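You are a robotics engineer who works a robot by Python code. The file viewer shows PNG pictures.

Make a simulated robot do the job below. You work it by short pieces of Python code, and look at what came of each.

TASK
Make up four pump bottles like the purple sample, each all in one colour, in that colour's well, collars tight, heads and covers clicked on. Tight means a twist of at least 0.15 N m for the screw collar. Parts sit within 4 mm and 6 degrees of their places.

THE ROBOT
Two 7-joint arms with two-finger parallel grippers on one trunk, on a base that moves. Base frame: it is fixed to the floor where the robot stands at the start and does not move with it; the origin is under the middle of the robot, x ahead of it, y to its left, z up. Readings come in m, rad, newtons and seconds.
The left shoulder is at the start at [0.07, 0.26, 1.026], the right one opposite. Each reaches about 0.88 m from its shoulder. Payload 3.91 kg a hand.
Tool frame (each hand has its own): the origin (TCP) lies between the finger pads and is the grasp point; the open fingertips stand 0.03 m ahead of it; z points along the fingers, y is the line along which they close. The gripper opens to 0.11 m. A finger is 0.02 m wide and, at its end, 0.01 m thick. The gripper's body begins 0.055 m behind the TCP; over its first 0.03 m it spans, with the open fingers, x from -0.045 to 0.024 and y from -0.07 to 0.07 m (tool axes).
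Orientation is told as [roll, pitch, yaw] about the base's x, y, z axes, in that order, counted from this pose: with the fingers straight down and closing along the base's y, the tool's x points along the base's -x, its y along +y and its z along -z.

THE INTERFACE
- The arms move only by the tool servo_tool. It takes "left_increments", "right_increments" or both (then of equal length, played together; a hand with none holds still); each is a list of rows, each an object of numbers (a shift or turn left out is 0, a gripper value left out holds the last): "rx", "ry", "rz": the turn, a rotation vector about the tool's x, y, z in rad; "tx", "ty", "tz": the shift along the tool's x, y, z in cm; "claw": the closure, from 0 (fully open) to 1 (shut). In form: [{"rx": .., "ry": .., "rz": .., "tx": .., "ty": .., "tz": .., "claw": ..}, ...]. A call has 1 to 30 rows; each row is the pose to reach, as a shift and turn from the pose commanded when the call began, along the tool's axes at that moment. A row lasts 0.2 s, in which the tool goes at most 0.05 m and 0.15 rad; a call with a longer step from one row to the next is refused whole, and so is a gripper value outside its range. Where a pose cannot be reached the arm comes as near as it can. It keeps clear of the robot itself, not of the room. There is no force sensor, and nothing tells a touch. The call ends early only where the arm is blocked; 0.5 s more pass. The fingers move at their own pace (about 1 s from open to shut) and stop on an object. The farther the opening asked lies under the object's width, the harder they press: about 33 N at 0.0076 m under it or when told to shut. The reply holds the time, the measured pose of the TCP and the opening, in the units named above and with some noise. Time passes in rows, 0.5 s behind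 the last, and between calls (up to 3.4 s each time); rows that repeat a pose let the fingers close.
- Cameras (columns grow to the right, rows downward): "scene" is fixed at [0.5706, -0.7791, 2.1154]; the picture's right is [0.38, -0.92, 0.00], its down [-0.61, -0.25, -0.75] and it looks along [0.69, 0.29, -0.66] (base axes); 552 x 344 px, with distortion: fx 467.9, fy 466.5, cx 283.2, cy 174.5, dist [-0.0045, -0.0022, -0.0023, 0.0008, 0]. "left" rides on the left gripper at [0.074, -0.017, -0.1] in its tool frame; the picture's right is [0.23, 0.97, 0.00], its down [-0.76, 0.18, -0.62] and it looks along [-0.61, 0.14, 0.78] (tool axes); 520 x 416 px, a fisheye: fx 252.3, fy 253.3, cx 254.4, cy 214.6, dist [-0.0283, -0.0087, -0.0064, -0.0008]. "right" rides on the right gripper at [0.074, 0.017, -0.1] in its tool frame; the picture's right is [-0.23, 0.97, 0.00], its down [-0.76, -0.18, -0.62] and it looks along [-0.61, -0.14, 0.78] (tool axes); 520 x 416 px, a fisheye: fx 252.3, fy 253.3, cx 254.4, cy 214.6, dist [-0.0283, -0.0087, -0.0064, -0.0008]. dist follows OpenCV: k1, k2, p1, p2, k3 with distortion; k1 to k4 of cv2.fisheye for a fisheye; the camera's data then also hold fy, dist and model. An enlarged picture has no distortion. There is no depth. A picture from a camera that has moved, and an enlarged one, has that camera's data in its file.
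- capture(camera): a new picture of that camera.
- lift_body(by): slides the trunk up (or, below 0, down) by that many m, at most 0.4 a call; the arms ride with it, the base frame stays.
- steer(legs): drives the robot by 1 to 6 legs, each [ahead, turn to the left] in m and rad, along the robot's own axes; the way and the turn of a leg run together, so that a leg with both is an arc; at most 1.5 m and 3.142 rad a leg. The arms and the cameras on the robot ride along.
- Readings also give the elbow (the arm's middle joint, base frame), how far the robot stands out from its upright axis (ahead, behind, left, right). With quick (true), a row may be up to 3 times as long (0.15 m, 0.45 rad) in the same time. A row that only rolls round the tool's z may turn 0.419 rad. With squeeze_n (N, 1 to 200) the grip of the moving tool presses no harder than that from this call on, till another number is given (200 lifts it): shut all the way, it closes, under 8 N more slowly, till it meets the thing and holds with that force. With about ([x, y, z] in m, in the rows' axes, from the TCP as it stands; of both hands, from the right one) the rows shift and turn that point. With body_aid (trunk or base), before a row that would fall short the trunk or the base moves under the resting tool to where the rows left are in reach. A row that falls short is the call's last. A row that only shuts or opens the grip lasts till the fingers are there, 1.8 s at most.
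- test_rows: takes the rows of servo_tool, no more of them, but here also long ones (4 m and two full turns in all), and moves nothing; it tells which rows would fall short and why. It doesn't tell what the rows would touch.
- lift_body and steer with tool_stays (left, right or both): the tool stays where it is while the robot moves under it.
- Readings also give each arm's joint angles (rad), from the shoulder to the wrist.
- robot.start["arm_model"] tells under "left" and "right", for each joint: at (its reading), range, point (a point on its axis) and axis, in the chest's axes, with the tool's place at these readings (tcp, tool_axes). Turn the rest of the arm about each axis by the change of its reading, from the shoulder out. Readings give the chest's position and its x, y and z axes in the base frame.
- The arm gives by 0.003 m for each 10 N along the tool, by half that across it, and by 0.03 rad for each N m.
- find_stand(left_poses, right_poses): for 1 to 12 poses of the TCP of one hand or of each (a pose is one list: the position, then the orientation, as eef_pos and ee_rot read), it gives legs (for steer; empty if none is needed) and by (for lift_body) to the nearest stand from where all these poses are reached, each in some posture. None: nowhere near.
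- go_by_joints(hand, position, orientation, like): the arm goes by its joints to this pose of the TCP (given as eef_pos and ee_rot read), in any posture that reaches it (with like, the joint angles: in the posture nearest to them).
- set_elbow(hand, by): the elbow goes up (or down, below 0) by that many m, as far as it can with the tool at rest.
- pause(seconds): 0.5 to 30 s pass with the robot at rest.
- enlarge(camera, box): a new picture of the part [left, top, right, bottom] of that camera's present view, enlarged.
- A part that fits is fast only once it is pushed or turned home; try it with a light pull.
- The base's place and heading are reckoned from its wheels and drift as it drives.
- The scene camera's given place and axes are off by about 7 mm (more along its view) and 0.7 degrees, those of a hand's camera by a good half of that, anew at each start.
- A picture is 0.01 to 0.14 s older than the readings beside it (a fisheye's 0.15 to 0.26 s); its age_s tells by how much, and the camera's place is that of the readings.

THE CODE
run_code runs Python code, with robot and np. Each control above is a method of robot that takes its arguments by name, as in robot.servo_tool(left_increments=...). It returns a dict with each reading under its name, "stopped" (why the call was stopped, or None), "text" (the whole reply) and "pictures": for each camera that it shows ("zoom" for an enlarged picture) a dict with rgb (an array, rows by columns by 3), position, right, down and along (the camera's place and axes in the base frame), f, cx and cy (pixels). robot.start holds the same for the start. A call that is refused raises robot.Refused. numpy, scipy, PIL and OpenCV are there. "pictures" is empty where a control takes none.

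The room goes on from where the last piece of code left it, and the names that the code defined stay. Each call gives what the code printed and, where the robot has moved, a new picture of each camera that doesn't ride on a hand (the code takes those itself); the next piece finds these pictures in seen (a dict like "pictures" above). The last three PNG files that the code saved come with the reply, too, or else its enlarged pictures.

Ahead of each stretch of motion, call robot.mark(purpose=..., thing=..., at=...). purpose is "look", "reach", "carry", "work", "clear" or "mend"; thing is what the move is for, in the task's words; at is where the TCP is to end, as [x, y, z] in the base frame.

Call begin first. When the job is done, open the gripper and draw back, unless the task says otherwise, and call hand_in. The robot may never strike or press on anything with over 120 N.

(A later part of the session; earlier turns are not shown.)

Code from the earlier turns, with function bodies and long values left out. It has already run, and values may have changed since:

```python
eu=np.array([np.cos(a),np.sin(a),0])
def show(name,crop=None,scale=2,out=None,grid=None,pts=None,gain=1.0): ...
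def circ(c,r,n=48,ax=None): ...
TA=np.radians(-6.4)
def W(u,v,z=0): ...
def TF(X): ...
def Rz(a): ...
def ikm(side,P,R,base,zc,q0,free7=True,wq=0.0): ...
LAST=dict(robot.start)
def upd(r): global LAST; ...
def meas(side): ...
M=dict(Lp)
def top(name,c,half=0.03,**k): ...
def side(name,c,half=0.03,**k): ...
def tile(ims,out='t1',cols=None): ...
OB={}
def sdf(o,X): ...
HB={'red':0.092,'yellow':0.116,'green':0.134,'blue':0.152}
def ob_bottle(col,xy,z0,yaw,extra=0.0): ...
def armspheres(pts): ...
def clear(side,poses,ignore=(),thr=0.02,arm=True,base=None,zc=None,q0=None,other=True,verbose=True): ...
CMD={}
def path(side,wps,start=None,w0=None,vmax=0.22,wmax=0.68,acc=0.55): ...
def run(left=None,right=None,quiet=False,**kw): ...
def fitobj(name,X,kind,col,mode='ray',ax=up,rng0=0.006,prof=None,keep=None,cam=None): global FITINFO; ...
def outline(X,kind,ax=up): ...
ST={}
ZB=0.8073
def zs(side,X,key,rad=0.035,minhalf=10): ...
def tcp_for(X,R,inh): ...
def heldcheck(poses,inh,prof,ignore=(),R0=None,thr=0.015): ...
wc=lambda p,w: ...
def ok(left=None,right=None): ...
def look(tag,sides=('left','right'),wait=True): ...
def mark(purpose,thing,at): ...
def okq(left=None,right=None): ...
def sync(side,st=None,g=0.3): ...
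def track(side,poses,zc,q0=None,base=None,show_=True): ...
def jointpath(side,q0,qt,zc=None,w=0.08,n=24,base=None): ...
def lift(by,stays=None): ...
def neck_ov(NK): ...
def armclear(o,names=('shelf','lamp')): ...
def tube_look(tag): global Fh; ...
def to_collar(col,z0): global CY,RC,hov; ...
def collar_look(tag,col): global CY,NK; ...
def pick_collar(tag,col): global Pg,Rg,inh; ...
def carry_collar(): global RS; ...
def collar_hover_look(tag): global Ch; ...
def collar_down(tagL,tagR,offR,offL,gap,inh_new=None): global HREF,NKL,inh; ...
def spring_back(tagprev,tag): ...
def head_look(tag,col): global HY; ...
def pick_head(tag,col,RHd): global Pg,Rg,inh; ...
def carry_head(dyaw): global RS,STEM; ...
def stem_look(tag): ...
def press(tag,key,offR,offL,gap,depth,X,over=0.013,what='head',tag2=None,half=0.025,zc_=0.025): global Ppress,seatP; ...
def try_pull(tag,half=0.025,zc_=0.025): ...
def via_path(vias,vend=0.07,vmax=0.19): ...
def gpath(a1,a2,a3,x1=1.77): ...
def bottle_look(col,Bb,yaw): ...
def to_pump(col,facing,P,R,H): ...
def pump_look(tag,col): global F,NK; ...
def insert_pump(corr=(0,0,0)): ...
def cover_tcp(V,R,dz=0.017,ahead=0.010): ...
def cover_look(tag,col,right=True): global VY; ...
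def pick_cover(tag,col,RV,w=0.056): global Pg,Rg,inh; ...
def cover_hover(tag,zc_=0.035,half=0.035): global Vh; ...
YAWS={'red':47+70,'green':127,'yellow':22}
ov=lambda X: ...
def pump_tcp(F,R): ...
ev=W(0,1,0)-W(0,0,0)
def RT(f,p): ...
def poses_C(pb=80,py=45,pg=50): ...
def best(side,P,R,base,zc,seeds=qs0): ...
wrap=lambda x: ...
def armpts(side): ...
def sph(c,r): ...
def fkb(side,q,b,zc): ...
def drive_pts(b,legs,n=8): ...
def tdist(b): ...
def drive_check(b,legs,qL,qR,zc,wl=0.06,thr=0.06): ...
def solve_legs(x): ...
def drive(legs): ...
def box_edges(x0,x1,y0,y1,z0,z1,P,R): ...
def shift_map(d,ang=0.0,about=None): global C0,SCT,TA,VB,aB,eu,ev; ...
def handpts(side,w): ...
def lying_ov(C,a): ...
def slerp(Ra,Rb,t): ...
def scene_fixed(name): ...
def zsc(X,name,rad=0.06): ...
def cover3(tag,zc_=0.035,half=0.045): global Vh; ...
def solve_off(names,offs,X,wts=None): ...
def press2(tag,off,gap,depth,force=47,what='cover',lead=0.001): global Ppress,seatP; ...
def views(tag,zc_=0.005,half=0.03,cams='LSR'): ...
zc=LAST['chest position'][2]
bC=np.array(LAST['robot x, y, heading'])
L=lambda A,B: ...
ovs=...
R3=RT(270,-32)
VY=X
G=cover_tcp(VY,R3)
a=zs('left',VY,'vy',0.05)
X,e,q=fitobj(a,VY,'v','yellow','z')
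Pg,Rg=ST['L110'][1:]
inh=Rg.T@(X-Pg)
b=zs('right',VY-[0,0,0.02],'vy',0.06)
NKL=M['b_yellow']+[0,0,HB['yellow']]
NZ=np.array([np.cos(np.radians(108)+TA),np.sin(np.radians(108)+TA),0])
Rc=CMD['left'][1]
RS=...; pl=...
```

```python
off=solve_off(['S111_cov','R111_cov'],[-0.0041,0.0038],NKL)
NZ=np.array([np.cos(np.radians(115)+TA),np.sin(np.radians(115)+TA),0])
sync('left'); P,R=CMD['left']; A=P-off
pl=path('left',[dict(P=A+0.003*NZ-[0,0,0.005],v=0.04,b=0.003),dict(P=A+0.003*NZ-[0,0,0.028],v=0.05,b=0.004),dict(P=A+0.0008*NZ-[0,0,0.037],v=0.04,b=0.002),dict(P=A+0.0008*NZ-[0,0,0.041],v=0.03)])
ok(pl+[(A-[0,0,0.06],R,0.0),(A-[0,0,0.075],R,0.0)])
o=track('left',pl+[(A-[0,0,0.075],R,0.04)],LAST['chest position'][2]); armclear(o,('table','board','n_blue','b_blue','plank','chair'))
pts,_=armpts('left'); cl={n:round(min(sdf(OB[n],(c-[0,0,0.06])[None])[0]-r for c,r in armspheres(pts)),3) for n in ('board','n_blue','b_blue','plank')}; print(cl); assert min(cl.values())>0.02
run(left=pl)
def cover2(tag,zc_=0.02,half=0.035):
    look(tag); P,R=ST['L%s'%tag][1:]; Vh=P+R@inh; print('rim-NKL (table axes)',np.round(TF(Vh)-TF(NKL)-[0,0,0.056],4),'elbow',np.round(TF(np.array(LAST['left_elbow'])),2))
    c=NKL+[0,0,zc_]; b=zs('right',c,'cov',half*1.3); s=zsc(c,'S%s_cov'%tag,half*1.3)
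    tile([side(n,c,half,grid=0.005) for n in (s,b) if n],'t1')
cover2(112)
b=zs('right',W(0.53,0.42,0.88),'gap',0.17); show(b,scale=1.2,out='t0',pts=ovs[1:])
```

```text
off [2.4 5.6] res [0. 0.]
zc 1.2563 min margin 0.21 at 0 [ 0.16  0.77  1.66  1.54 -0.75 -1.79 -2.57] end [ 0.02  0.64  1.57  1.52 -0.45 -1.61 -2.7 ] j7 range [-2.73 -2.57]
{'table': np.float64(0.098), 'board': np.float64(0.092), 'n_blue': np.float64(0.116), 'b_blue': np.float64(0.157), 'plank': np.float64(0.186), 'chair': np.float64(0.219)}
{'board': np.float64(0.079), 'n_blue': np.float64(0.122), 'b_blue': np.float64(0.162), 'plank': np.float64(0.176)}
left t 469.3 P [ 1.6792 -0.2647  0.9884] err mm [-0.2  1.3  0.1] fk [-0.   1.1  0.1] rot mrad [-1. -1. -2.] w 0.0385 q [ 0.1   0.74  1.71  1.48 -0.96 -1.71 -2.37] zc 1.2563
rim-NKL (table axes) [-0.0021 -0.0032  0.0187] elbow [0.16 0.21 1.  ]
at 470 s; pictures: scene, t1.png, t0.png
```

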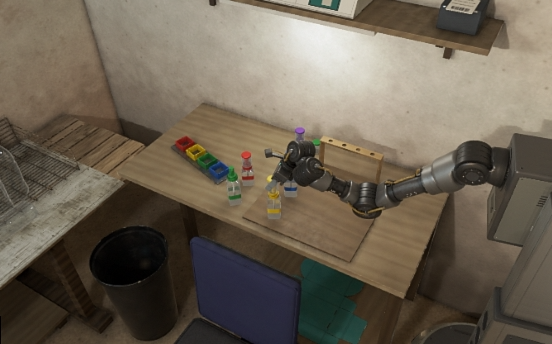

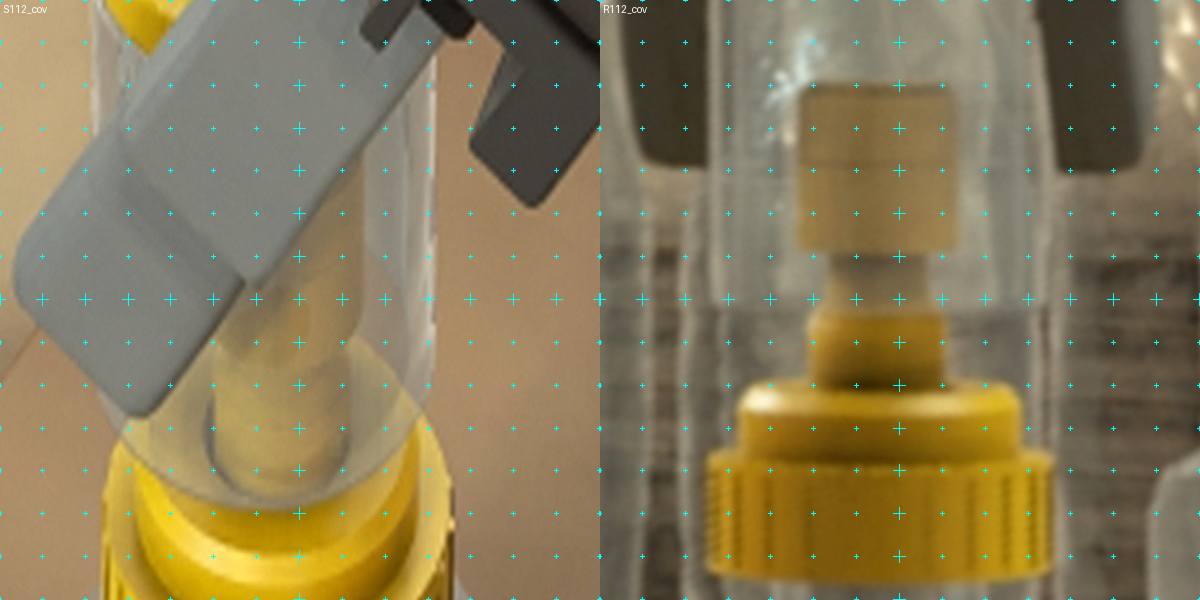

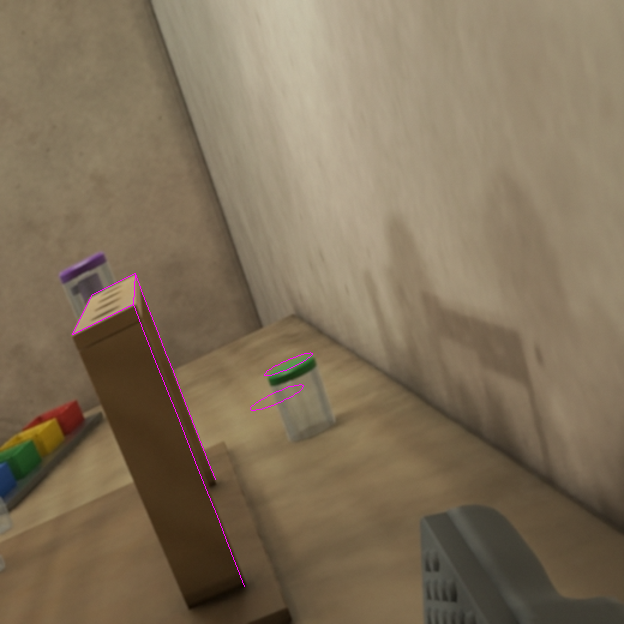

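```python
off=solve_off(['S112_cov','R112_cov'],[-0.0017,0.0],NKL)
press2(112,off,0.0095,0.0082,force=45,lead=0.0005)
i1=views('112p',cams='SR')
run(left=path('left',[dict(P=Ppress+[0,0,0.008],v=0.03)])); look(113); print('up',1000*(ST['L113'][1]-Ppress))
i2=views(113,cams='SR')
tile(i1+i2,'t1',cols=2)
```

```text
off [-0.5  1.7] res [-0.  0.]
left t 471.9 P [ 1.6784 -0.2662  0.9709] err mm [-1.3 -1.7 11.9] fk [-0.5 -1.4 12.7] rot mrad [ 4. -2. -0.] w 0.0385 q [ 0.04  0.72  1.69  1.46 -0.95 -1.64 -2.33] zc 1.257
above seat [-1.02    0.4049  0.1089] over 0.012102431300622227
left t 473.6 P [ 1.6776 -0.2636  0.982 ] err mm [-1.2  2.6  2.8] fk [-0.   0.9  1.2] rot mrad [ 0.  1. -1.] w 0.0385 q [ 0.08  0.73  1.7   1.48 -0.97 -1.69 -2.35] zc 1.2558
up [0.2317 1.3881 9.8332]
at 474 s; pictures: scene, t1.png
```

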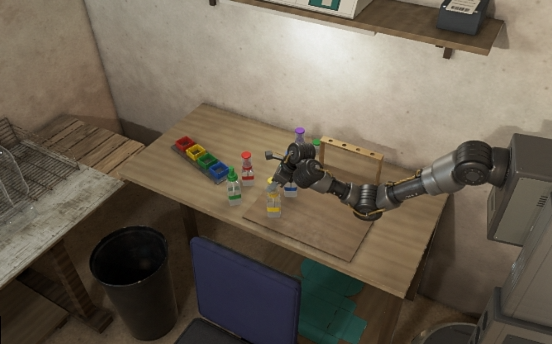

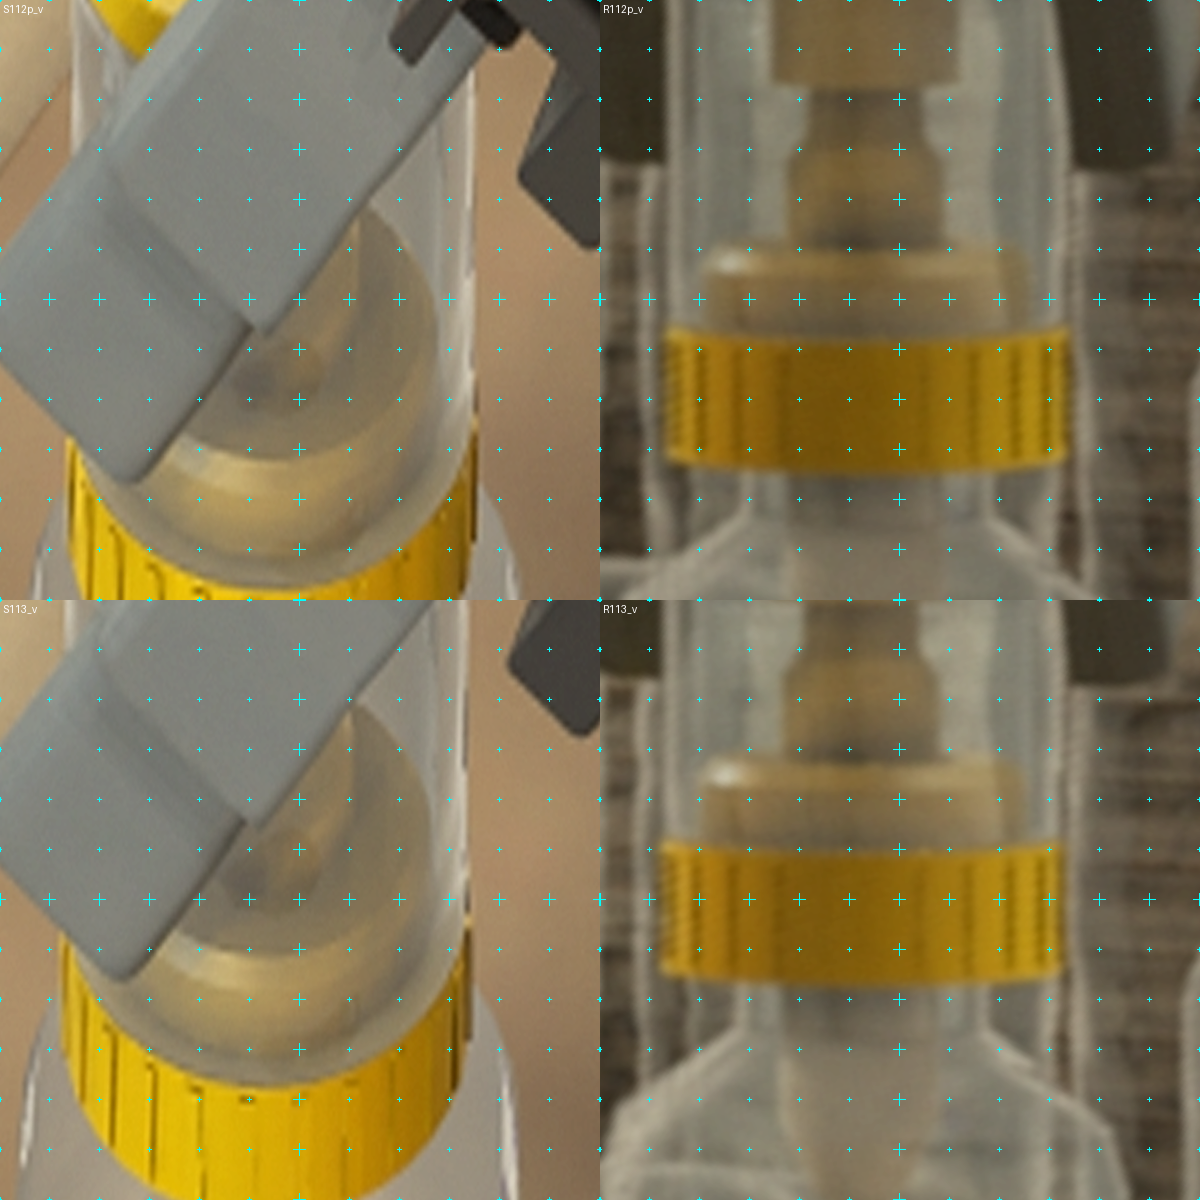

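```python
sync('left'); P,R=CMD['left']; dn=P-[0,0,0.0098]
p0=path('left',[dict(P=dn,v=0.025)])+[(dn,R,0.0),(dn,R,0.06)]; ok(p0)
mark('clear','the yellow bottle',dn)
run(left=p0)
M['b_yellow']=M['b_yellow']+[-0.002,0.001,0]; ob_bottle('yellow',M['b_yellow'][:2],ZB,np.radians(YAWS['yellow']),0.058)
zc=LAST['chest position'][2]; qn=np.array(LAST['left_joint angles'])
VY=M['v_green']+[0,0,0.001]
for pg in (40,50):
    R5=RT(268,-pg); G=cover_tcp(VY,R5); pre=G-0.036*R5[:,2]+[0,0,0.012]; top_=pre+[0,0,0.16]-0.008*eu
    qT,m,pts=ikm('left',top_,R5,bC,zc,np.array([1.9,1.1,-2.2,1.2,-1.2,-0.3,0]),wq=0.15); print(pg,round(m,2),np.round(qT,2),np.round(TF(top_),3),'elbow',np.round(TF(pts[3]),2))
    seq=[(top_+t*(pre-top_),R5,0.056) for t in np.linspace(0,1,8)]+[(G,R5,0.054)]
    o=track('left',seq,zc,q0=qT); armclear(o,('plank','wall','shelf','lamp')); clear('left',seq,arm=False,thr=0.03,other=False)
    R6=RT(275,-pg); G6=cover_tcp(M['b_green']+[0,0,0.134+0.058],R6)
    for dz in (0.065,-0.012):
        for sd in (qn,qT,np.array([0.6,2.0,-1.5,1.0,-0.5,0,-0.3])):
            q,m,pts=ikm('left',G6+[0,0,dz],R6,bC,zc,sd,wq=0.05); print('   press',dz,round(m,2),np.round(q,2),np.round(TF(pts[3]),2))
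    upP=dn-0.03*R[:,2]+[0,0,0.075]; qu,_,_=ikm('left',upP,R,bC,zc,qn,wq=0.7)
    jp=jointpath('left',qu,qT,w=0.06); clear('left',jp,arm=False,thr=0.05); print(np.round([TF(p[0]) for p in jp[1::3]],2))
```

```text
left t 475.4 P [ 1.6778 -0.2659  0.9686] err mm [-1.2 -1.  -2.6] fk [-1.1 -1.1 -2. ] rot mrad [-0.  1.  0.] w 0.0598 q [ 0.05  0.72  1.69  1.47 -0.96 -1.65 -2.33] zc 1.2572
40 0.34 [ 1.78  1.07 -2.05  0.85 -1.13 -0.37 -0.44] [0.546 0.549 1.044] elbow [0.33 0.28 1.29]
zc 1.2572 min margin -0.39 at 8 [ 1.17  0.71 -2.69  0.21 -0.51  0.34  0.15] end [ 1.17  0.71 -2.69  0.21 -0.51  0.34  0.15] j7 range [-0.46  0.15]
{'plank': np.float64(0.022), 'wall': np.float64(0.015), 'shelf': np.float64(0.119), 'lamp': np.float64(0.103)}
left n 9 margin (9, 0) j7  near: {'finger-v_green': (0.005, 8), 'finger-table': (0.016, 8), 'body-wall': (0.022, 8), 'body-plank': (0.029, 5), 'body-post1': (0.029, 5)}
   press 0.065 0.28 [ 0.25  1.25  1.3   0.48 -0.01 -1.04 -3.13] [0.15 0.3  1.17]
   press 0.065 0.28 [-0.57  1.71 -0.93  0.48 -0.06  0.51 -0.07] [0.15 0.31 1.27]
   press 0.065 0.28 [-0.57  1.71 -0.93  0.48 -0.05  0.51 -0.06] [0.15 0.31 1.27]
   press -0.012 -0.08 [ 0.25  1.25  1.3   0.24 -0.   -0.79 -3.14] [0.15 0.3  1.17]
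   press -0.012 -0.42 [ 3.16  1.89 -1.94  0.28 -0.32 -0.76 -2.67] [0.13 0.29 1.17]
   press -0.012 -0.09 [ 0.68  1.44 -2.23  0.23 -0.02  0.53 -0.02] [0.15 0.3  1.19]
arm near {('j6', 'wall'): (np.float64(-0.062), 16), ('j5', 'wall'): (np.float64(-0.024), 17)}
left n 24 margin (9, 0) j7  near: {'finger-wall': (-0.1, 11), 'body-wall': (-0.1, 12), 'flange-wall': (-0.083, 15), 'cam-wall': (-0.083, 15), 'finger-n_blue': (0.043, 0)}
[[0.23 0.57 1.11]
 [0.41 0.57 1.16]
 [0.56 0.53 1.19]
 [0.67 0.48 1.19]
 [0.72 0.44 1.16]
 [0.73 0.43 1.11]
 [0.68 0.47 1.07]
 [0.58 0.53 1.04]]
50 0.37 [ 1.72  1.12 -1.99  1.04 -1.1  -0.64 -0.35] [0.546 0.543 1.038] elbow [0.31 0.29 1.27]
zc 1.2572 min margin 0.19 at 8 [ 0.9   0.84 -0.95  0.39 -0.36 -0.7  -1.24] end [ 0.9   0.84 -0.95  0.39 -0.36 -0.7  -1.24] j7 range [-1.24 -0.35]
{'plank': np.float64(-0.014), 'wall': np.float64(0.023), 'shelf': np.float64(0.137), 'lamp': np.float64(0.12)}
left n 9 margin (9, 0) j7  near: {'finger-v_green': (0.005, 8), 'finger-table': (0.017, 8), 'body-wall': (0.023, 8), 'body-plank': (0.028, 4), 'body-post1': (0.029, 5)}
   press 0.065 0.56 [ 0.05  1.1   1.39  0.76 -0.13 -0.98 -2.95] [0.14 0.28 1.11]
   press 0.065 0.53 [ 0.4   1.74 -1.38  0.73 -0.34  0.08 -0.53] [0.11 0.3  1.29]
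   press 0.065 0.55 [ 0.07  1.76 -1.27  0.75 -0.21  0.12 -0.32] [0.13 0.3  1.3 ]
   press -0.012 0.39 [ 0.12  1.05  1.38  0.59 -0.03 -0.77 -3.08] [0.15 0.27 1.1 ]
   press -0.012 0.2 [ 2.75  1.9  -2.24  0.47 -0.48 -0.46 -1.95] [0.1  0.29 1.16]
   press -0.012 0.37 [ 0.36  1.57 -1.52  0.57 -0.2   0.1  -0.39] [0.13 0.3  1.23]
arm near {('j6', 'wall'): (np.float64(-0.051), 16), ('j5', 'wall'): (np.float64(-0.012), 17)}
left n 24 margin (9, 0) j7  near: {'finger-wall': (-0.1, 12), 'body-wall': (-0.1, 14), 'flange-wall': (-0.068, 15), 'cam-wall': (-0.056, 16), 'finger-n_blue': (0.046, 0)}
[[0.23 0.56 1.11]
 [0.39 0.57 1.17]
 [0.54 0.53 1.2 ]
 [0.64 0.48 1.21]
 [0.7  0.45 1.18]
 [0.71 0.44 1.13]
 [0.67 0.47 1.08]
 [0.58 0.52 1.05]]
at 475 s; pictures: scene
```

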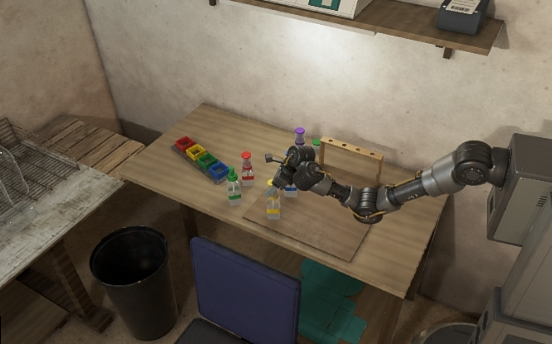

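```python
def near_all(jp,names,w=0.06):
    Hh=np.vstack(list(handpts('left',w).values())); return {n:round(min(sdf(OB[n],Hh@R_.T+P_).min() for P_,R_,_ in jp),3) for n in names}
P,R=CMD['left']; upP=P-0.03*R[:,2]+[0,0,0.055]; qu,_,_=ikm('left',upP,R,bC,zc,qn,wq=0.7); print(np.round(qu,2),np.round(TF(upP),3))
pg=48; R5=RT(268,-pg); G=cover_tcp(VY,R5); pre=G-0.036*R5[:,2]+[0,0,0.012]; top_=pre+[0,0,0.175]-0.012*eu
for uvz,hdg in [((0.30,0.62,1.10),268),((0.36,0.62,1.09),268),((0.25,0.64,1.11),272),((0.40,0.60,1.08),268)]:
    Pm=W(*uvz); Rm=RT(hdg,-pg)
    for sd in (np.array([1.7,1.2,-2.0,1.1,-1.1,-0.5,-0.3]),np.array([0.5,1.5,-1.2,1.1,-0.5,-0.3,-0.3])):
        qm,m,pts=ikm('left',Pm,Rm,bC,zc,sd,wq=0.3); print(uvz,round(m,2),np.round(qm,2),'elbow',np.round(TF(pts[3]),2),end=' ')
        jp=jointpath('left',qu,qm,w=0.06); T=np.array([TF(p[0]) for p in jp]); print('   ',near_all(jp,('wall','n_blue','n_yellow','sample_top','plank')),'max u %.2f z %.2f..%.2f'%(T[:,0].max(),T[:,2].min(),T[:,2].max()))
```

```text
[ 0.23  0.77  1.65  1.64 -0.7  -1.9  -2.67] [0.115 0.531 1.052]
(0.3, 0.62, 1.1) 0.36 [ 1.64  1.73 -1.48  1.29 -1.1  -0.68 -0.89] elbow [0.09 0.3  1.26] arm near {('j6', 'lamp'): (np.float64(-0.012), 11), ('j6', 'shelf'): (np.float64(0.015), 11), ('j5', 'lamp'): (np.float64(-0.025), 13), ('j5', 'shelf'): (np.float64(-0.002), 13)}
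    {'wall': np.float64(0.081), 'n_blue': np.float64(0.05), 'n_yellow': np.float64(0.078), 'sample_top': np.float64(0.108), 'plank': np.float64(0.175)} max u 0.50 z 1.09..1.36
(0.3, 0.62, 1.1) 0.59 [ 0.45  1.84 -0.78  1.34 -0.88 -0.41 -0.58] elbow [0.1  0.29 1.34] arm near {}
    {'wall': np.float64(0.092), 'n_blue': np.float64(0.063), 'n_yellow': np.float64(0.078), 'sample_top': np.float64(0.097), 'plank': np.float64(0.158)} max u 0.49 z 1.09..1.28
(0.36, 0.62, 1.09) 0.38 [ 1.85  1.59 -1.73  1.19 -1.09 -0.7  -0.84] elbow [0.14 0.31 1.26] arm near {('j6', 'lamp'): (np.float64(-0.002), 10), ('j5', 'lamp'): (np.float64(-0.021), 13), ('j6', 'shelf'): (np.float64(0.025), 10), ('j5', 'shelf'): (np.float64(0.006), 13)}
    {'wall': np.float64(0.032), 'n_blue': np.float64(0.044), 'n_yellow': np.float64(0.074), 'sample_top': np.float64(0.074), 'plank': np.float64(0.137)} max u 0.55 z 1.08..1.34
(0.36, 0.62, 1.09) 0.39 [ 0.83  1.6  -0.76  1.19 -1.08 -0.66 -0.8 ] elbow [0.14 0.31 1.27] arm near {}
    {'wall': np.float64(0.092), 'n_blue': np.float64(0.054), 'n_yellow': np.float64(0.069), 'sample_top': np.float64(0.074), 'plank': np.float64(0.137)} max u 0.49 z 1.08..1.25
(0.25, 0.64, 1.11) 0.38 [ 1.56  1.78 -1.39  1.21 -1.08 -0.65 -0.94] elbow [0.07 0.29 1.26] arm near {('j6', 'lamp'): (np.float64(-0.011), 11), ('j6', 'shelf'): (np.float64(0.016), 11), ('j5', 'lamp'): (np.float64(-0.015), 13), ('j5', 'shelf'): (np.float64(0.003), 14)}
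    {'wall': np.float64(0.106), 'n_blue': np.float64(0.052), 'n_yellow': np.float64(0.078), 'sample_top': np.float64(0.156), 'plank': np.float64(0.215)} max u 0.48 z 1.09..1.36
(0.25, 0.64, 1.11) 0.65 [ 0.46  1.9  -0.89  1.28 -0.82 -0.32 -0.56] elbow [0.09 0.28 1.36] arm near {}
    {'wall': np.float64(0.096), 'n_blue': np.float64(0.063), 'n_yellow': np.float64(0.079), 'sample_top': np.float64(0.114), 'plank': np.float64(0.171)} max u 0.49 z 1.09..1.28
(0.4, 0.6, 1.08) 0.35 [ 1.88  1.51 -1.84  1.21 -1.12 -0.7  -0.69] elbow [0.17 0.31 1.27] arm near {('j6', 'lamp'): (np.float64(0.012), 9), ('j5', 'lamp'): (np.float64(-0.01), 13), ('j5', 'shelf'): (np.float64(0.017), 13)}
    {'wall': np.float64(-0.006), 'n_blue': np.float64(0.042), 'n_yellow': np.float64(0.073), 'sample_top': np.float64(0.062), 'plank': np.float64(0.117)} max u 0.59 z 1.08..1.33
(0.4, 0.6, 1.08) 0.32 [ 1.04  1.51 -0.9   1.2  -1.15 -0.77 -0.76] elbow [0.17 0.31 1.25] arm near {}
    {'wall': np.float64(0.065), 'n_blue': np.float64(0.05), 'n_yellow': np.float64(0.068), 'sample_top': np.float64(0.062), 'plank': np.float64(0.117)} max u 0.52 z 1.08..1.24
at 475 s; pictures: none, as the robot has not moved
```

```python
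COL='green'
top_=pre+[0,0,0.19]-0.012*eu
pl=path('left',[dict(P=P-0.025*R[:,2]+[0,0,0.05],R=RT(278,-38),b=0.03,v=0.14),dict(P=W(0.2,0.56,1.09),R=RT(274,-pg),b=0.06),dict(P=W(0.42,0.56,1.09),R=R5,b=0.06),dict(P=top_,w=0.058)],vmax=0.2)
print(TF(top_),near_all(pl,('wall','n_blue','n_yellow','sample_top','plank')),len(pl),okq(pl))
o=track('left',pl,zc); armclear(o,('plank','wall','shelf','lamp','n_blue'))
```

```text
[0.5418 0.5444 1.0693] {'wall': np.float64(0.035), 'n_blue': np.float64(0.032), 'n_yellow': np.float64(0.009), 'sample_top': np.float64(0.066), 'plank': np.float64(0.093)} 15 OK
zc 1.2572 min margin 0.26 at 2 [ 0.16  0.7   1.63  1.69 -0.65 -1.75 -2.69] end [ 0.62  0.9   0.11  1.25 -0.18 -1.52 -2.11] j7 range [-2.69 -2.11]
{'plank': np.float64(0.103), 'wall': np.float64(0.037), 'shelf': np.float64(0.203), 'lamp': np.float64(0.176), 'n_blue': np.float64(0.135)}
at 475 s; pictures: scene
```

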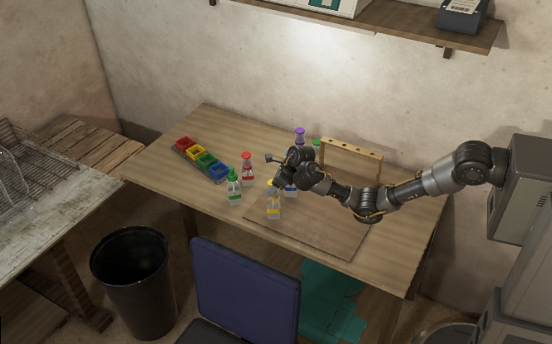

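```python
mark('reach','the green cover',G)
run(left=pl)
look(114); print('elbow',TF(np.array(LAST['left_elbow'])))
a=zs('left',VY,'vg',0.05); X,e,q=fitobj(a,VY,'v','green','z'); print(np.round(TF(X),4),e,q,FITINFO['scale'])
for zd in (1.257,1.20,1.17):
    seq=[(top_+[0,0,zd-zc]+t*(pre-top_-[0,0,zd-zc]),R5,0.056) for t in np.linspace(0,1,8)]+[(G,R5,0.054)]
    o=track('left',seq,zd); armclear(o,('plank','wall')); print('   elbow',np.round(TF(o[-1][2][3]),2))
```

```text
left t 478.8 P [ 2.1055 -0.3152  1.0654] err mm [-0.2  0.1 -3.9] fk [-0.1  0.9 -2.7] rot mrad [3. 2. 9.] w 0.0576 q [ 0.65  0.94  0.11  1.21 -0.57 -1.49 -1.75] zc 1.2577
elbow [0.2902 0.2602 1.0995]
[0.5564 0.5774 0.8535] 0.15 0.92 0.9816868180533375
zc 1.257 min margin 0.26 at 8 [ 0.75  0.79 -0.39  0.46 -0.07 -0.83 -1.83] end [ 0.75  0.79 -0.39  0.46 -0.07 -0.83 -1.83] j7 range [-1.83 -1.65]
{'plank': np.float64(-0.034), 'wall': np.float64(0.025)}
   elbow [0.35 0.22 1.08]
zc 1.2 min margin 0.51 at 0 [ 0.67  0.94  0.1   1.2  -0.58 -1.5  -1.75] end [ 0.68  0.89 -0.32  0.75 -0.22 -1.03 -1.73] j7 range [-1.75 -1.65]
{'plank': np.float64(-0.045), 'wall': np.float64(0.025)}
   elbow [0.31 0.24 1.03]
zc 1.17 min margin 0.51 at 0 [ 0.67  0.94  0.1   1.2  -0.58 -1.5  -1.75] end [ 0.68  0.92 -0.27  0.83 -0.28 -1.1  -1.72] j7 range [-1.75 -1.65]
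{'plank': np.float64(-0.049), 'wall': np.float64(0.025)}
   elbow [0.3  0.25 1.  ]
at 479 s; pictures: scene, 1410_zoom.png
```

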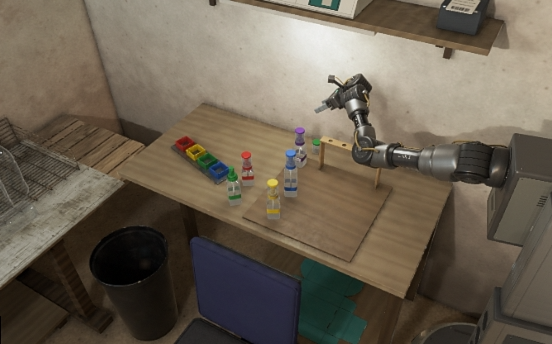

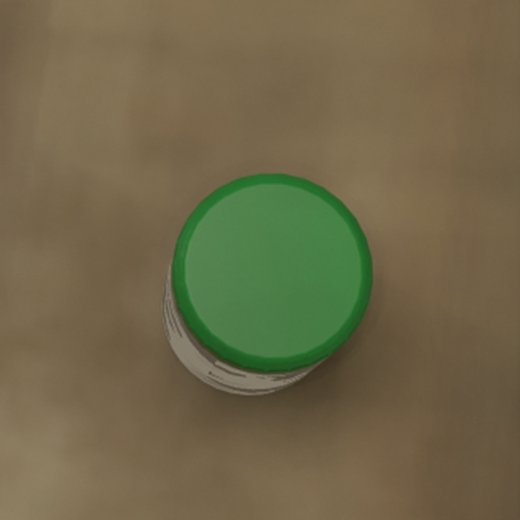

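```python
VY=X.copy(); G=cover_tcp(VY,R5); pre=G-0.036*R5[:,2]+[0,0,0.012]
r=upd(robot.set_elbow(hand='left',by=0.21)); print(r['left_joint angles'],TF(np.array(r['left_elbow'])),meas('left')[0]-CMD['left'][0],r['t'])
for zd in (1.257,1.21,1.18):
    t0=CMD['left'][0]+[0,0,zd-zc]
    seq=[(t0+t*(pre-t0),R5,0.056) for t in np.linspace(0,1,8)]+[(G,R5,0.054)]
    o=track('left',seq,zd); armclear(o,('plank','wall')); print('   elbow',np.round(TF(o[-1][2][3]),2),'j5',np.round(TF(o[-1][2][4]),3))
```

```text
[1.707, 1.166, -1.778, 1.03, -1.194, -0.693, -0.449] [0.3051 0.2858 1.2736] [-0.0022  0.001  -0.0017] 482.2
zc 1.257 min margin 0.18 at 8 [ 0.88  0.83 -0.8   0.39 -0.33 -0.73 -1.38] end [ 0.88  0.83 -0.8   0.39 -0.33 -0.73 -1.38] j7 range [-1.38 -0.37]
{'plank': np.float64(-0.014), 'wall': np.float64(0.02)}
   elbow [0.36 0.23 1.1 ] j5 [0.499 0.394 1.016]
zc 1.21 min margin 0.28 at 0 [ 1.77  1.14 -1.89  1.03 -1.18 -0.65 -0.41] end [ 1.24  0.91 -1.77  0.5  -0.73 -0.43 -0.56] j7 range [-0.56 -0.37]
{'plank': np.float64(0.024), 'wall': np.float64(0.021)}
   elbow [0.37 0.24 1.12] j5 [0.533 0.395 1.038]
zc 1.18 min margin 0.28 at 0 [ 1.77  1.14 -1.89  1.03 -1.18 -0.65 -0.41] end [ 1.33  0.96 -1.84  0.62 -0.79 -0.46 -0.51] j7 range [-0.51 -0.37]
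{'plank': np.float64(0.025), 'wall': np.float64(0.021)}
   elbow [0.36 0.26 1.12] j5 [0.533 0.398 1.039]
at 482 s; pictures: scene
```

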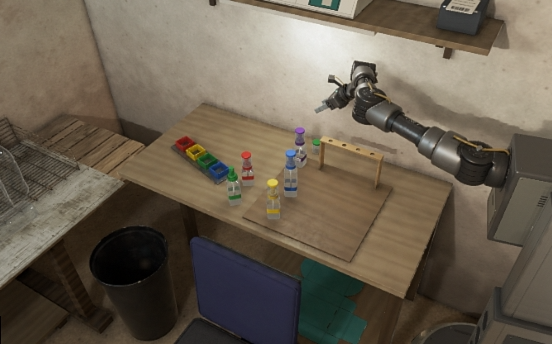

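```python
lift(-0.07); zc=LAST['chest position'][2]
P,R=CMD['left']; pre1=pre+[0,0,0.008]
pl=path('left',[dict(P=pre1+[0,0,0.04]-0.004*eu,R=R5,b=0.02,v=0.12),dict(P=pre1,v=0.08)],vmax=0.14)
clear('left',pl+[(G,R5,0.054)],arm=False,thr=0.03,other=False); ok(pl+[(G,R5,0.054)])
run(left=pl)
look(115); pts,_=armpts('left'); print({n:round(min(sdf(OB[n],c[None])[0]-r for c,r in armspheres(pts)),3) for n in ('plank','wall')},np.round(TF(pts[3]),2),np.round(TF(pts[4]),3))
o=track('left',[((pre1+G)/2,R5,0.054),(G,R5,0.054)],zc); armclear(o,('plank','wall'))
a=zs('left',VY,'vg',0.05); X,e,q=fitobj(a,VY,'v','green','z'); print(np.round(TF(X),4),e,q,FITINFO['scale'])
b2=zs('right',VY+[0,-0.1,0.13],'gap',0.22)
tile([top(a,X,0.04,grid=0.01,over=outline(X,'v')),show(b2,scale=600/520)],'t1')
```

```text
lift 483.7 -0.0699 zc 1.1875 [ 2.1038 -0.313   0.9969] [ 1.9247 -1.0618  0.8846]
left n 8 margin (9, 0) j7  near: {'finger-v_green': (0.003, 7), 'finger-table': (0.017, 7), 'body-wall': (0.021, 7), 'body-plank': (0.025, 2), 'body-post1': (0.029, 3)}
left t 485.5 P [ 2.1216 -0.3181  0.8863] err mm [ 2.8 -0.  -1. ] fk [ 1.9  0.6 -0.4] rot mrad [ 1. -2.  5.] w 0.0576 q [ 1.44  1.06 -1.82  0.89 -0.94 -0.61 -0.41] zc 1.1875
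{'plank': np.float64(0.044), 'wall': np.float64(0.022)} [0.34 0.28 1.15] [0.532 0.383 1.086]
zc 1.1875 min margin 0.39 at 1 [ 1.3   0.95 -1.78  0.59 -0.77 -0.47 -0.54] end [ 1.3   0.95 -1.78  0.59 -0.77 -0.47 -0.54] j7 range [-0.54 -0.47]
{'plank': np.float64(0.024), 'wall': np.float64(0.022)}
[0.5539 0.5781 0.8535] 0.07 0.76 0.9743300801788072
at 486 s; pictures: scene, t1.png
```

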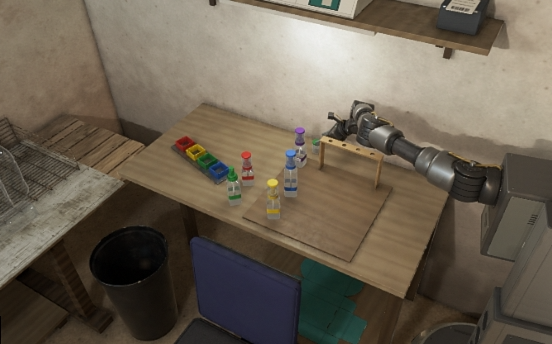

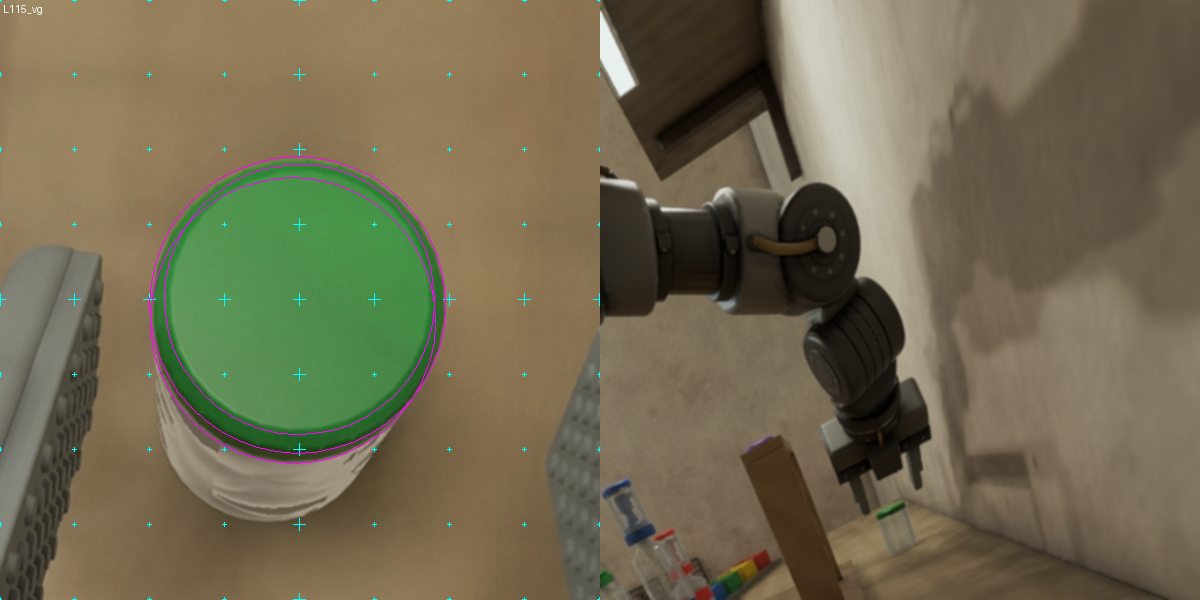

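```python
VY=X-[0,0,0.001]; sync('left'); G=cover_tcp(VY,R5)
pl=path('left',[dict(P=G-0.018*R5[:,2]+[0,0,0.003],R=R5,b=0.008),dict(P=G,w=0.054,v=0.06)],vmax=0.1); ok(pl)
run(left=pl+[pl[-1]]+[(pl[-1][0],R5,0.0)],squeeze_n=200)
assert 0.036<LAST['left_width']<0.042
look(116,wait=False); a=zs('left',VY,'vg',0.05); X,e,q=fitobj(a,VY,'v','green','z'); Pg,Rg=ST['L116'][1:]; inh=Rg.T@(X-Pg); print('inh',inh,e,q,FITINFO['scale']); OB.pop('v_green',None)
b=zs('right',VY-[0,0,0.02],'vg',0.06)
NKL=M['b_green']+[0,0,HB['green']]; NK=NKL.copy()
s=zsc(NKL+[0,0,0.035],'S116_g',0.05); b3=zs('right',NKL+[0,0,0.03],'g',0.05)
tile([side(b,VY-[0,0,0.02],0.05,grid=0.005,over=outline(X,'v')+[circ(X-[0,0,0.056],0.02)]),top(s,NKL+[0,0,0.043],0.03,grid=0.005),side(b3,NKL+[0,0,0.025],0.04,grid=0.005,over=outline(NKL+[0,0,0.01],'c'))],'t1')
NZ=np.array([np.cos(np.radians(-150)+TA),np.sin(np.radians(-150)+TA),0])
sync('left'); Rc=CMD['left'][1]
for dyaw,vm in ((7,0.64),(0,0.66)):
    RS=Rz(np.radians(dyaw))@Rc; hv=tcp_for(NKL+0.003*NZ+[0,0,0.056+0.062],RS,inh)
    pl=path('left',[dict(P=Pg+[0,0,0.04]-0.003*eu,v=0.1,b=0.02),dict(P=np.r_[Pg[:2],1.07]-0.008*eu+0.02*ev,v=0.16,b=0.04),dict(P=W(0.40,vm,1.075),b=0.08),dict(P=hv+[0,0,0.018]+0.06*eu-0.015*ev,R=RS,b=0.04),dict(P=hv,v=0.06)],vmax=0.2)
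    o=track('left',pl,zc); armclear(o,('plank','wall','shelf','lamp','n_blue')); clear('left',wc(pl,0.04),thr=0.035,arm=False)
    heldcheck(pl,inh,[(-0.056,0.02),(-0.03,0.02),(0,0.02)],R0=Rg,ignore=('table','board'),thr=0.05); print(len(pl),okq(pl))
```

```text
left t 487.7 P [ 2.1198 -0.2907  0.8437] err mm [-0.5 -0.2  1.5] fk [-1.9  0.4  1.5] rot mrad [-0.  2.  4.] w 0.0381 q [ 1.32  0.97 -1.83  0.64 -0.78 -0.47 -0.5 ] zc 1.1875
inh [ 0.012  -0.0005  0.0005] 0.17 0.84 0.9869526147224473
zc 1.1875 min margin 0.31 at 8 [ 1.87  1.17 -1.79  0.79 -1.15 -0.63 -0.77] end [ 2.12  1.76 -1.49  0.56 -0.81 -0.62 -1.83] j7 range [-1.83 -0.52]
{'plank': np.float64(0.03), 'wall': np.float64(0.026), 'shelf': np.float64(0.135), 'lamp': np.float64(0.108), 'n_blue': np.float64(0.115)}
left n 23 margin (9, 0) j7  near: {'body-wall': (0.025, 0), 'body-plank': (0.025, 3), 'body-post1': (0.025, 3), 'finger-table': (0.03, 0)}
held near: {'sample_top': (0.035, 9), 'n_green': (0.016, 22)}
23 OK
zc 1.1875 min margin 0.31 at 22 [ 2.04  1.77 -1.4   0.51 -0.84 -0.51 -1.94] end [ 2.04  1.77 -1.4   0.51 -0.84 -0.51 -1.94] j7 range [-1.94 -0.52]
{'plank': np.float64(0.03), 'wall': np.float64(0.026), 'shelf': np.float64(0.136), 'lamp': np.float64(0.109), 'n_blue': np.float64(0.116)}
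left n 23 margin (9, 0) j7  near: {'body-wall': (0.025, 0), 'body-plank': (0.025, 3), 'body-post1': (0.025, 3), 'finger-table': (0.03, 0)}
held near: {'sample_top': (0.036, 10), 'n_green': (0.016, 22)}
23 OK
at 488 s; pictures: scene, t1.png
```

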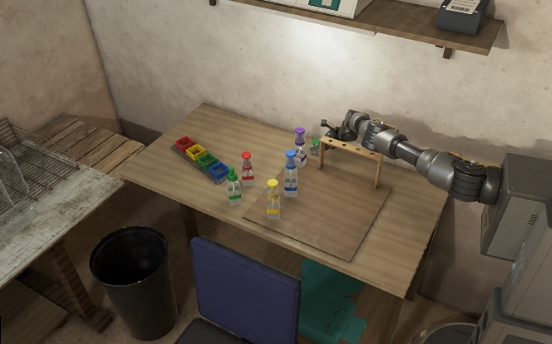

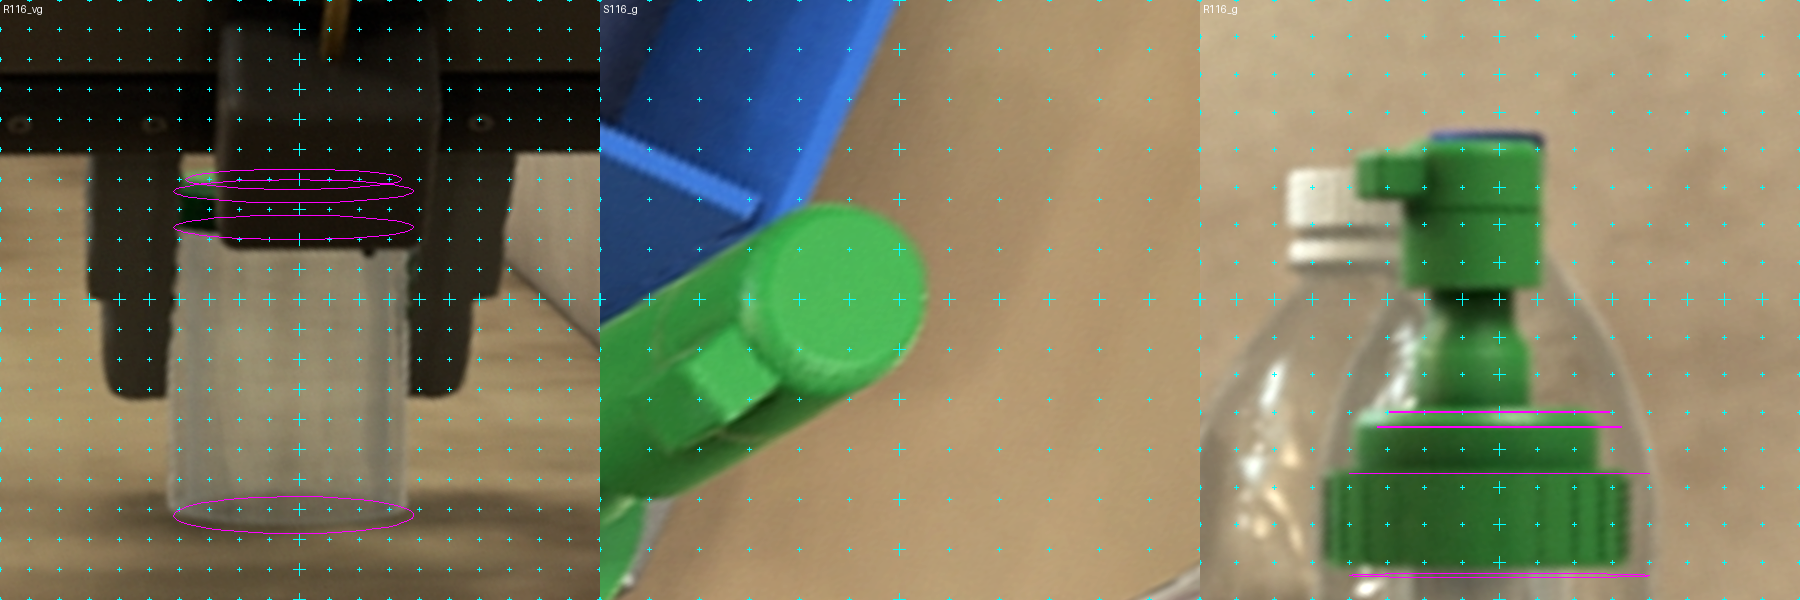

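```python
M['b_green']=M['b_green']-0.003*eu; NKL=M['b_green']+[0,0,HB['green']]; NK=NKL.copy()
NZ=np.array([np.cos(np.radians(-139)),np.sin(np.radians(-139)),0])
dyaw,vm=7,0.64; RS=Rz(np.radians(dyaw))@Rc; hv=tcp_for(NKL+0.002*NZ+[0,0,0.056+0.063],RS,inh)
pl=path('left',[dict(P=Pg+[0,0,0.04]-0.003*eu,v=0.1,b=0.02),dict(P=np.r_[Pg[:2],1.075]-0.008*eu+0.02*ev,v=0.16,b=0.04),dict(P=W(0.40,vm,1.08),b=0.08),dict(P=hv+[0,0,0.02]+0.06*eu-0.015*ev,R=RS,b=0.04),dict(P=hv,v=0.06)],vmax=0.2); ok(pl)
mark('carry','the green cover',tcp_for(NKL+[0,0,0.058],RS,inh))
run(left=pl)
cover2(117,0.035,0.045)
```

```text
left t 492.8 P [ 1.6933 -0.0871  1.0419] err mm [-3.5  0.8 -1. ] fk [-3.7 -0.5 -0.6] rot mrad [-3. -4.  2.] w 0.0381 q [ 2.11  1.76 -1.44  0.54 -0.81 -0.63 -1.87] zc 1.1858
rim-NKL (table axes) [-0.0048 -0.0018  0.0612] elbow [0.09 0.3  1.17]
at 493 s; pictures: scene, t1.png
```

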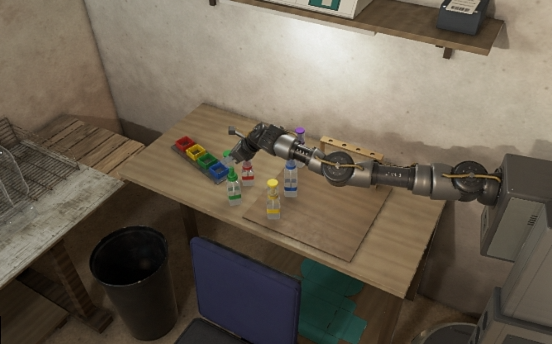

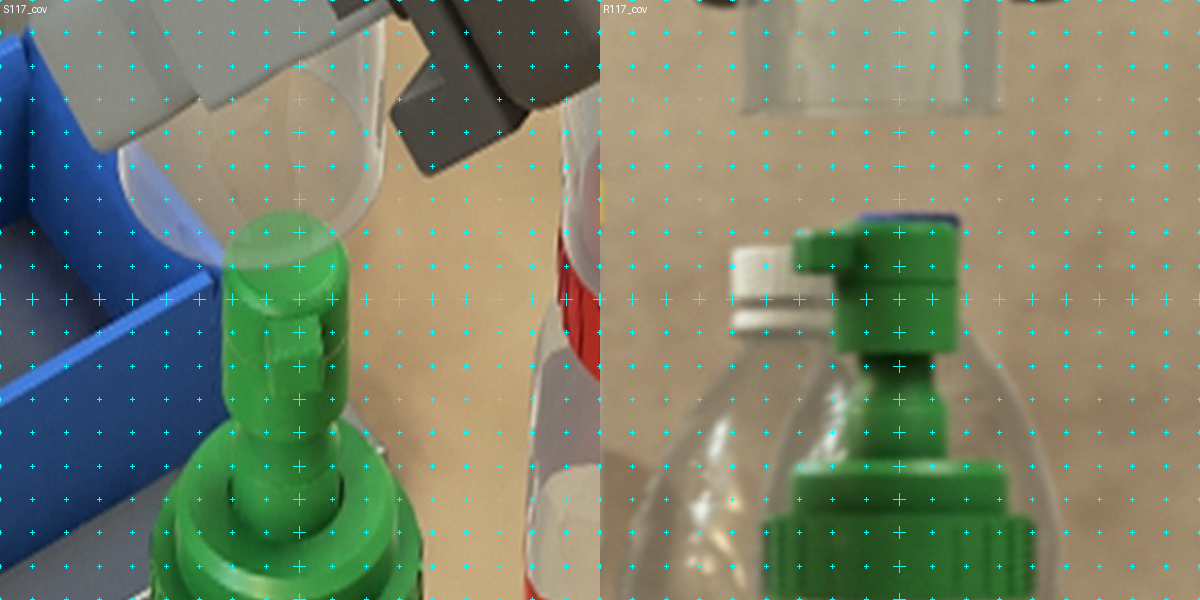

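```python
off=solve_off(['S117_cov','R117_cov'],[-0.00525,-0.004],NKL)
sync('left'); P,R=CMD['left']; A=P-off
pl=path('left',[dict(P=A+0.003*NZ-[0,0,0.006],v=0.04,b=0.003),dict(P=A+0.003*NZ-[0,0,0.030],v=0.05,b=0.004),dict(P=A+0.0008*NZ-[0,0,0.039],v=0.04,b=0.002),dict(P=A+0.0008*NZ-[0,0,0.043],v=0.03)])
ok(pl+[(A-[0,0,0.06],R,0.0),(A-[0,0,0.075],R,0.0)])
o=track('left',pl+[(A-[0,0,0.075],R,0.04)],LAST['chest position'][2]); armclear(o,('n_blue','n_yellow','plank','chair')); clear('left',[(A-[0,0,0.06],R,0.04)],arm=False,thr=0.04)
run(left=pl)
cover2(118)
```

```text
off [-4.8  3.3] res [0. 0.]
zc 1.1858 min margin 0.38 at 6 [ 2.34  1.82 -1.92  0.58 -0.71 -0.5  -1.72] end [ 2.34  1.82 -1.92  0.58 -0.71 -0.5  -1.72] j7 range [-1.82 -1.72]
{'n_blue': np.float64(0.076), 'n_yellow': np.float64(0.06), 'plank': np.float64(0.284), 'chair': np.float64(0.238)}
left n 1 margin (9, 0) j7  near: {'finger-n_green': (-0.002, 0)}
left t 494.8 P [ 1.698  -0.0921  0.9958] err mm [ 0.3 -0.4 -2.3] fk [ 0.5 -0.5 -0.2] rot mrad [-1. -2.  1.] w 0.0381 q [ 2.17  1.8  -1.72  0.6  -0.77 -0.52 -1.7 ] zc 1.1858
rim-NKL (table axes) [ 0.001  -0.0055  0.0171] elbow [0.08 0.29 1.15]
at 495 s; pictures: scene, t1.png
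```

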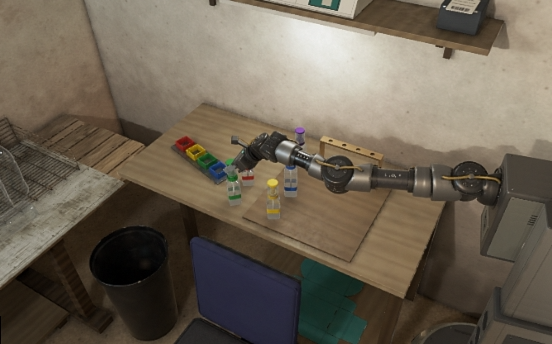

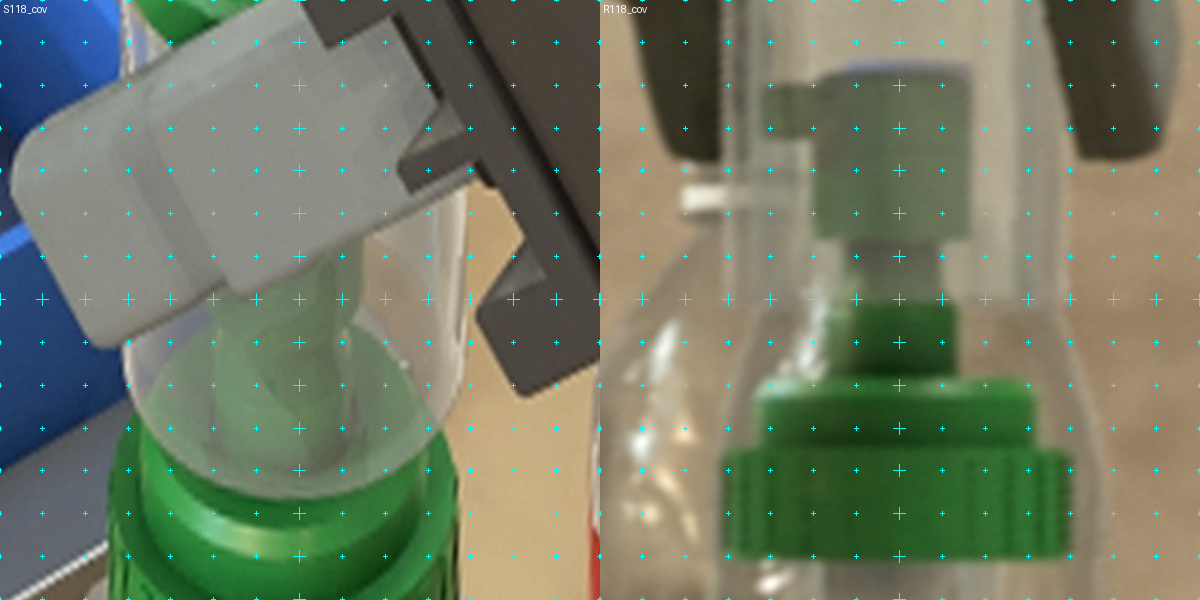

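```python
off=solve_off(['S118_cov','R118_cov'],[0.0013,-0.0006],NKL)
press2(118,off,0.0084,0.0083,force=45,lead=0.0008)
i1=views('118p',cams='SR')
run(left=path('left',[dict(P=Ppress+[0,0,0.008],v=0.03)])); look(119); print('up',1000*(ST['L119'][1]-Ppress))
i2=views(119,cams='SR')
tile(i1+i2,'t1',cols=2)
```

```text
off [-0.3 -1.7] res [-0.  0.]
left t 497.2 P [ 1.7007 -0.0907  0.98  ] err mm [ 1.6 -2.4 10.3] fk [ 2.4 -2.3 11.9] rot mrad [ 6.  5. -1.] w 0.0381 q [ 2.35  1.79 -1.94  0.52 -0.7  -0.48 -1.74] zc 1.19
above seat [ 2.7813 -0.1224  0.6023] over 0.01058592340578291
left t 498.9 P [ 1.7025 -0.0902  0.9896] err mm [0.7 0.5 0.7] fk [-0.6  0.6 -0.4] rot mrad [-3. -3.  2.] w 0.0381 q [ 2.28  1.8  -1.82  0.57 -0.74 -0.52 -1.73] zc 1.1889
up [0.5172 0.4631 8.2264]
at 499 s; pictures: scene, t1.png
```

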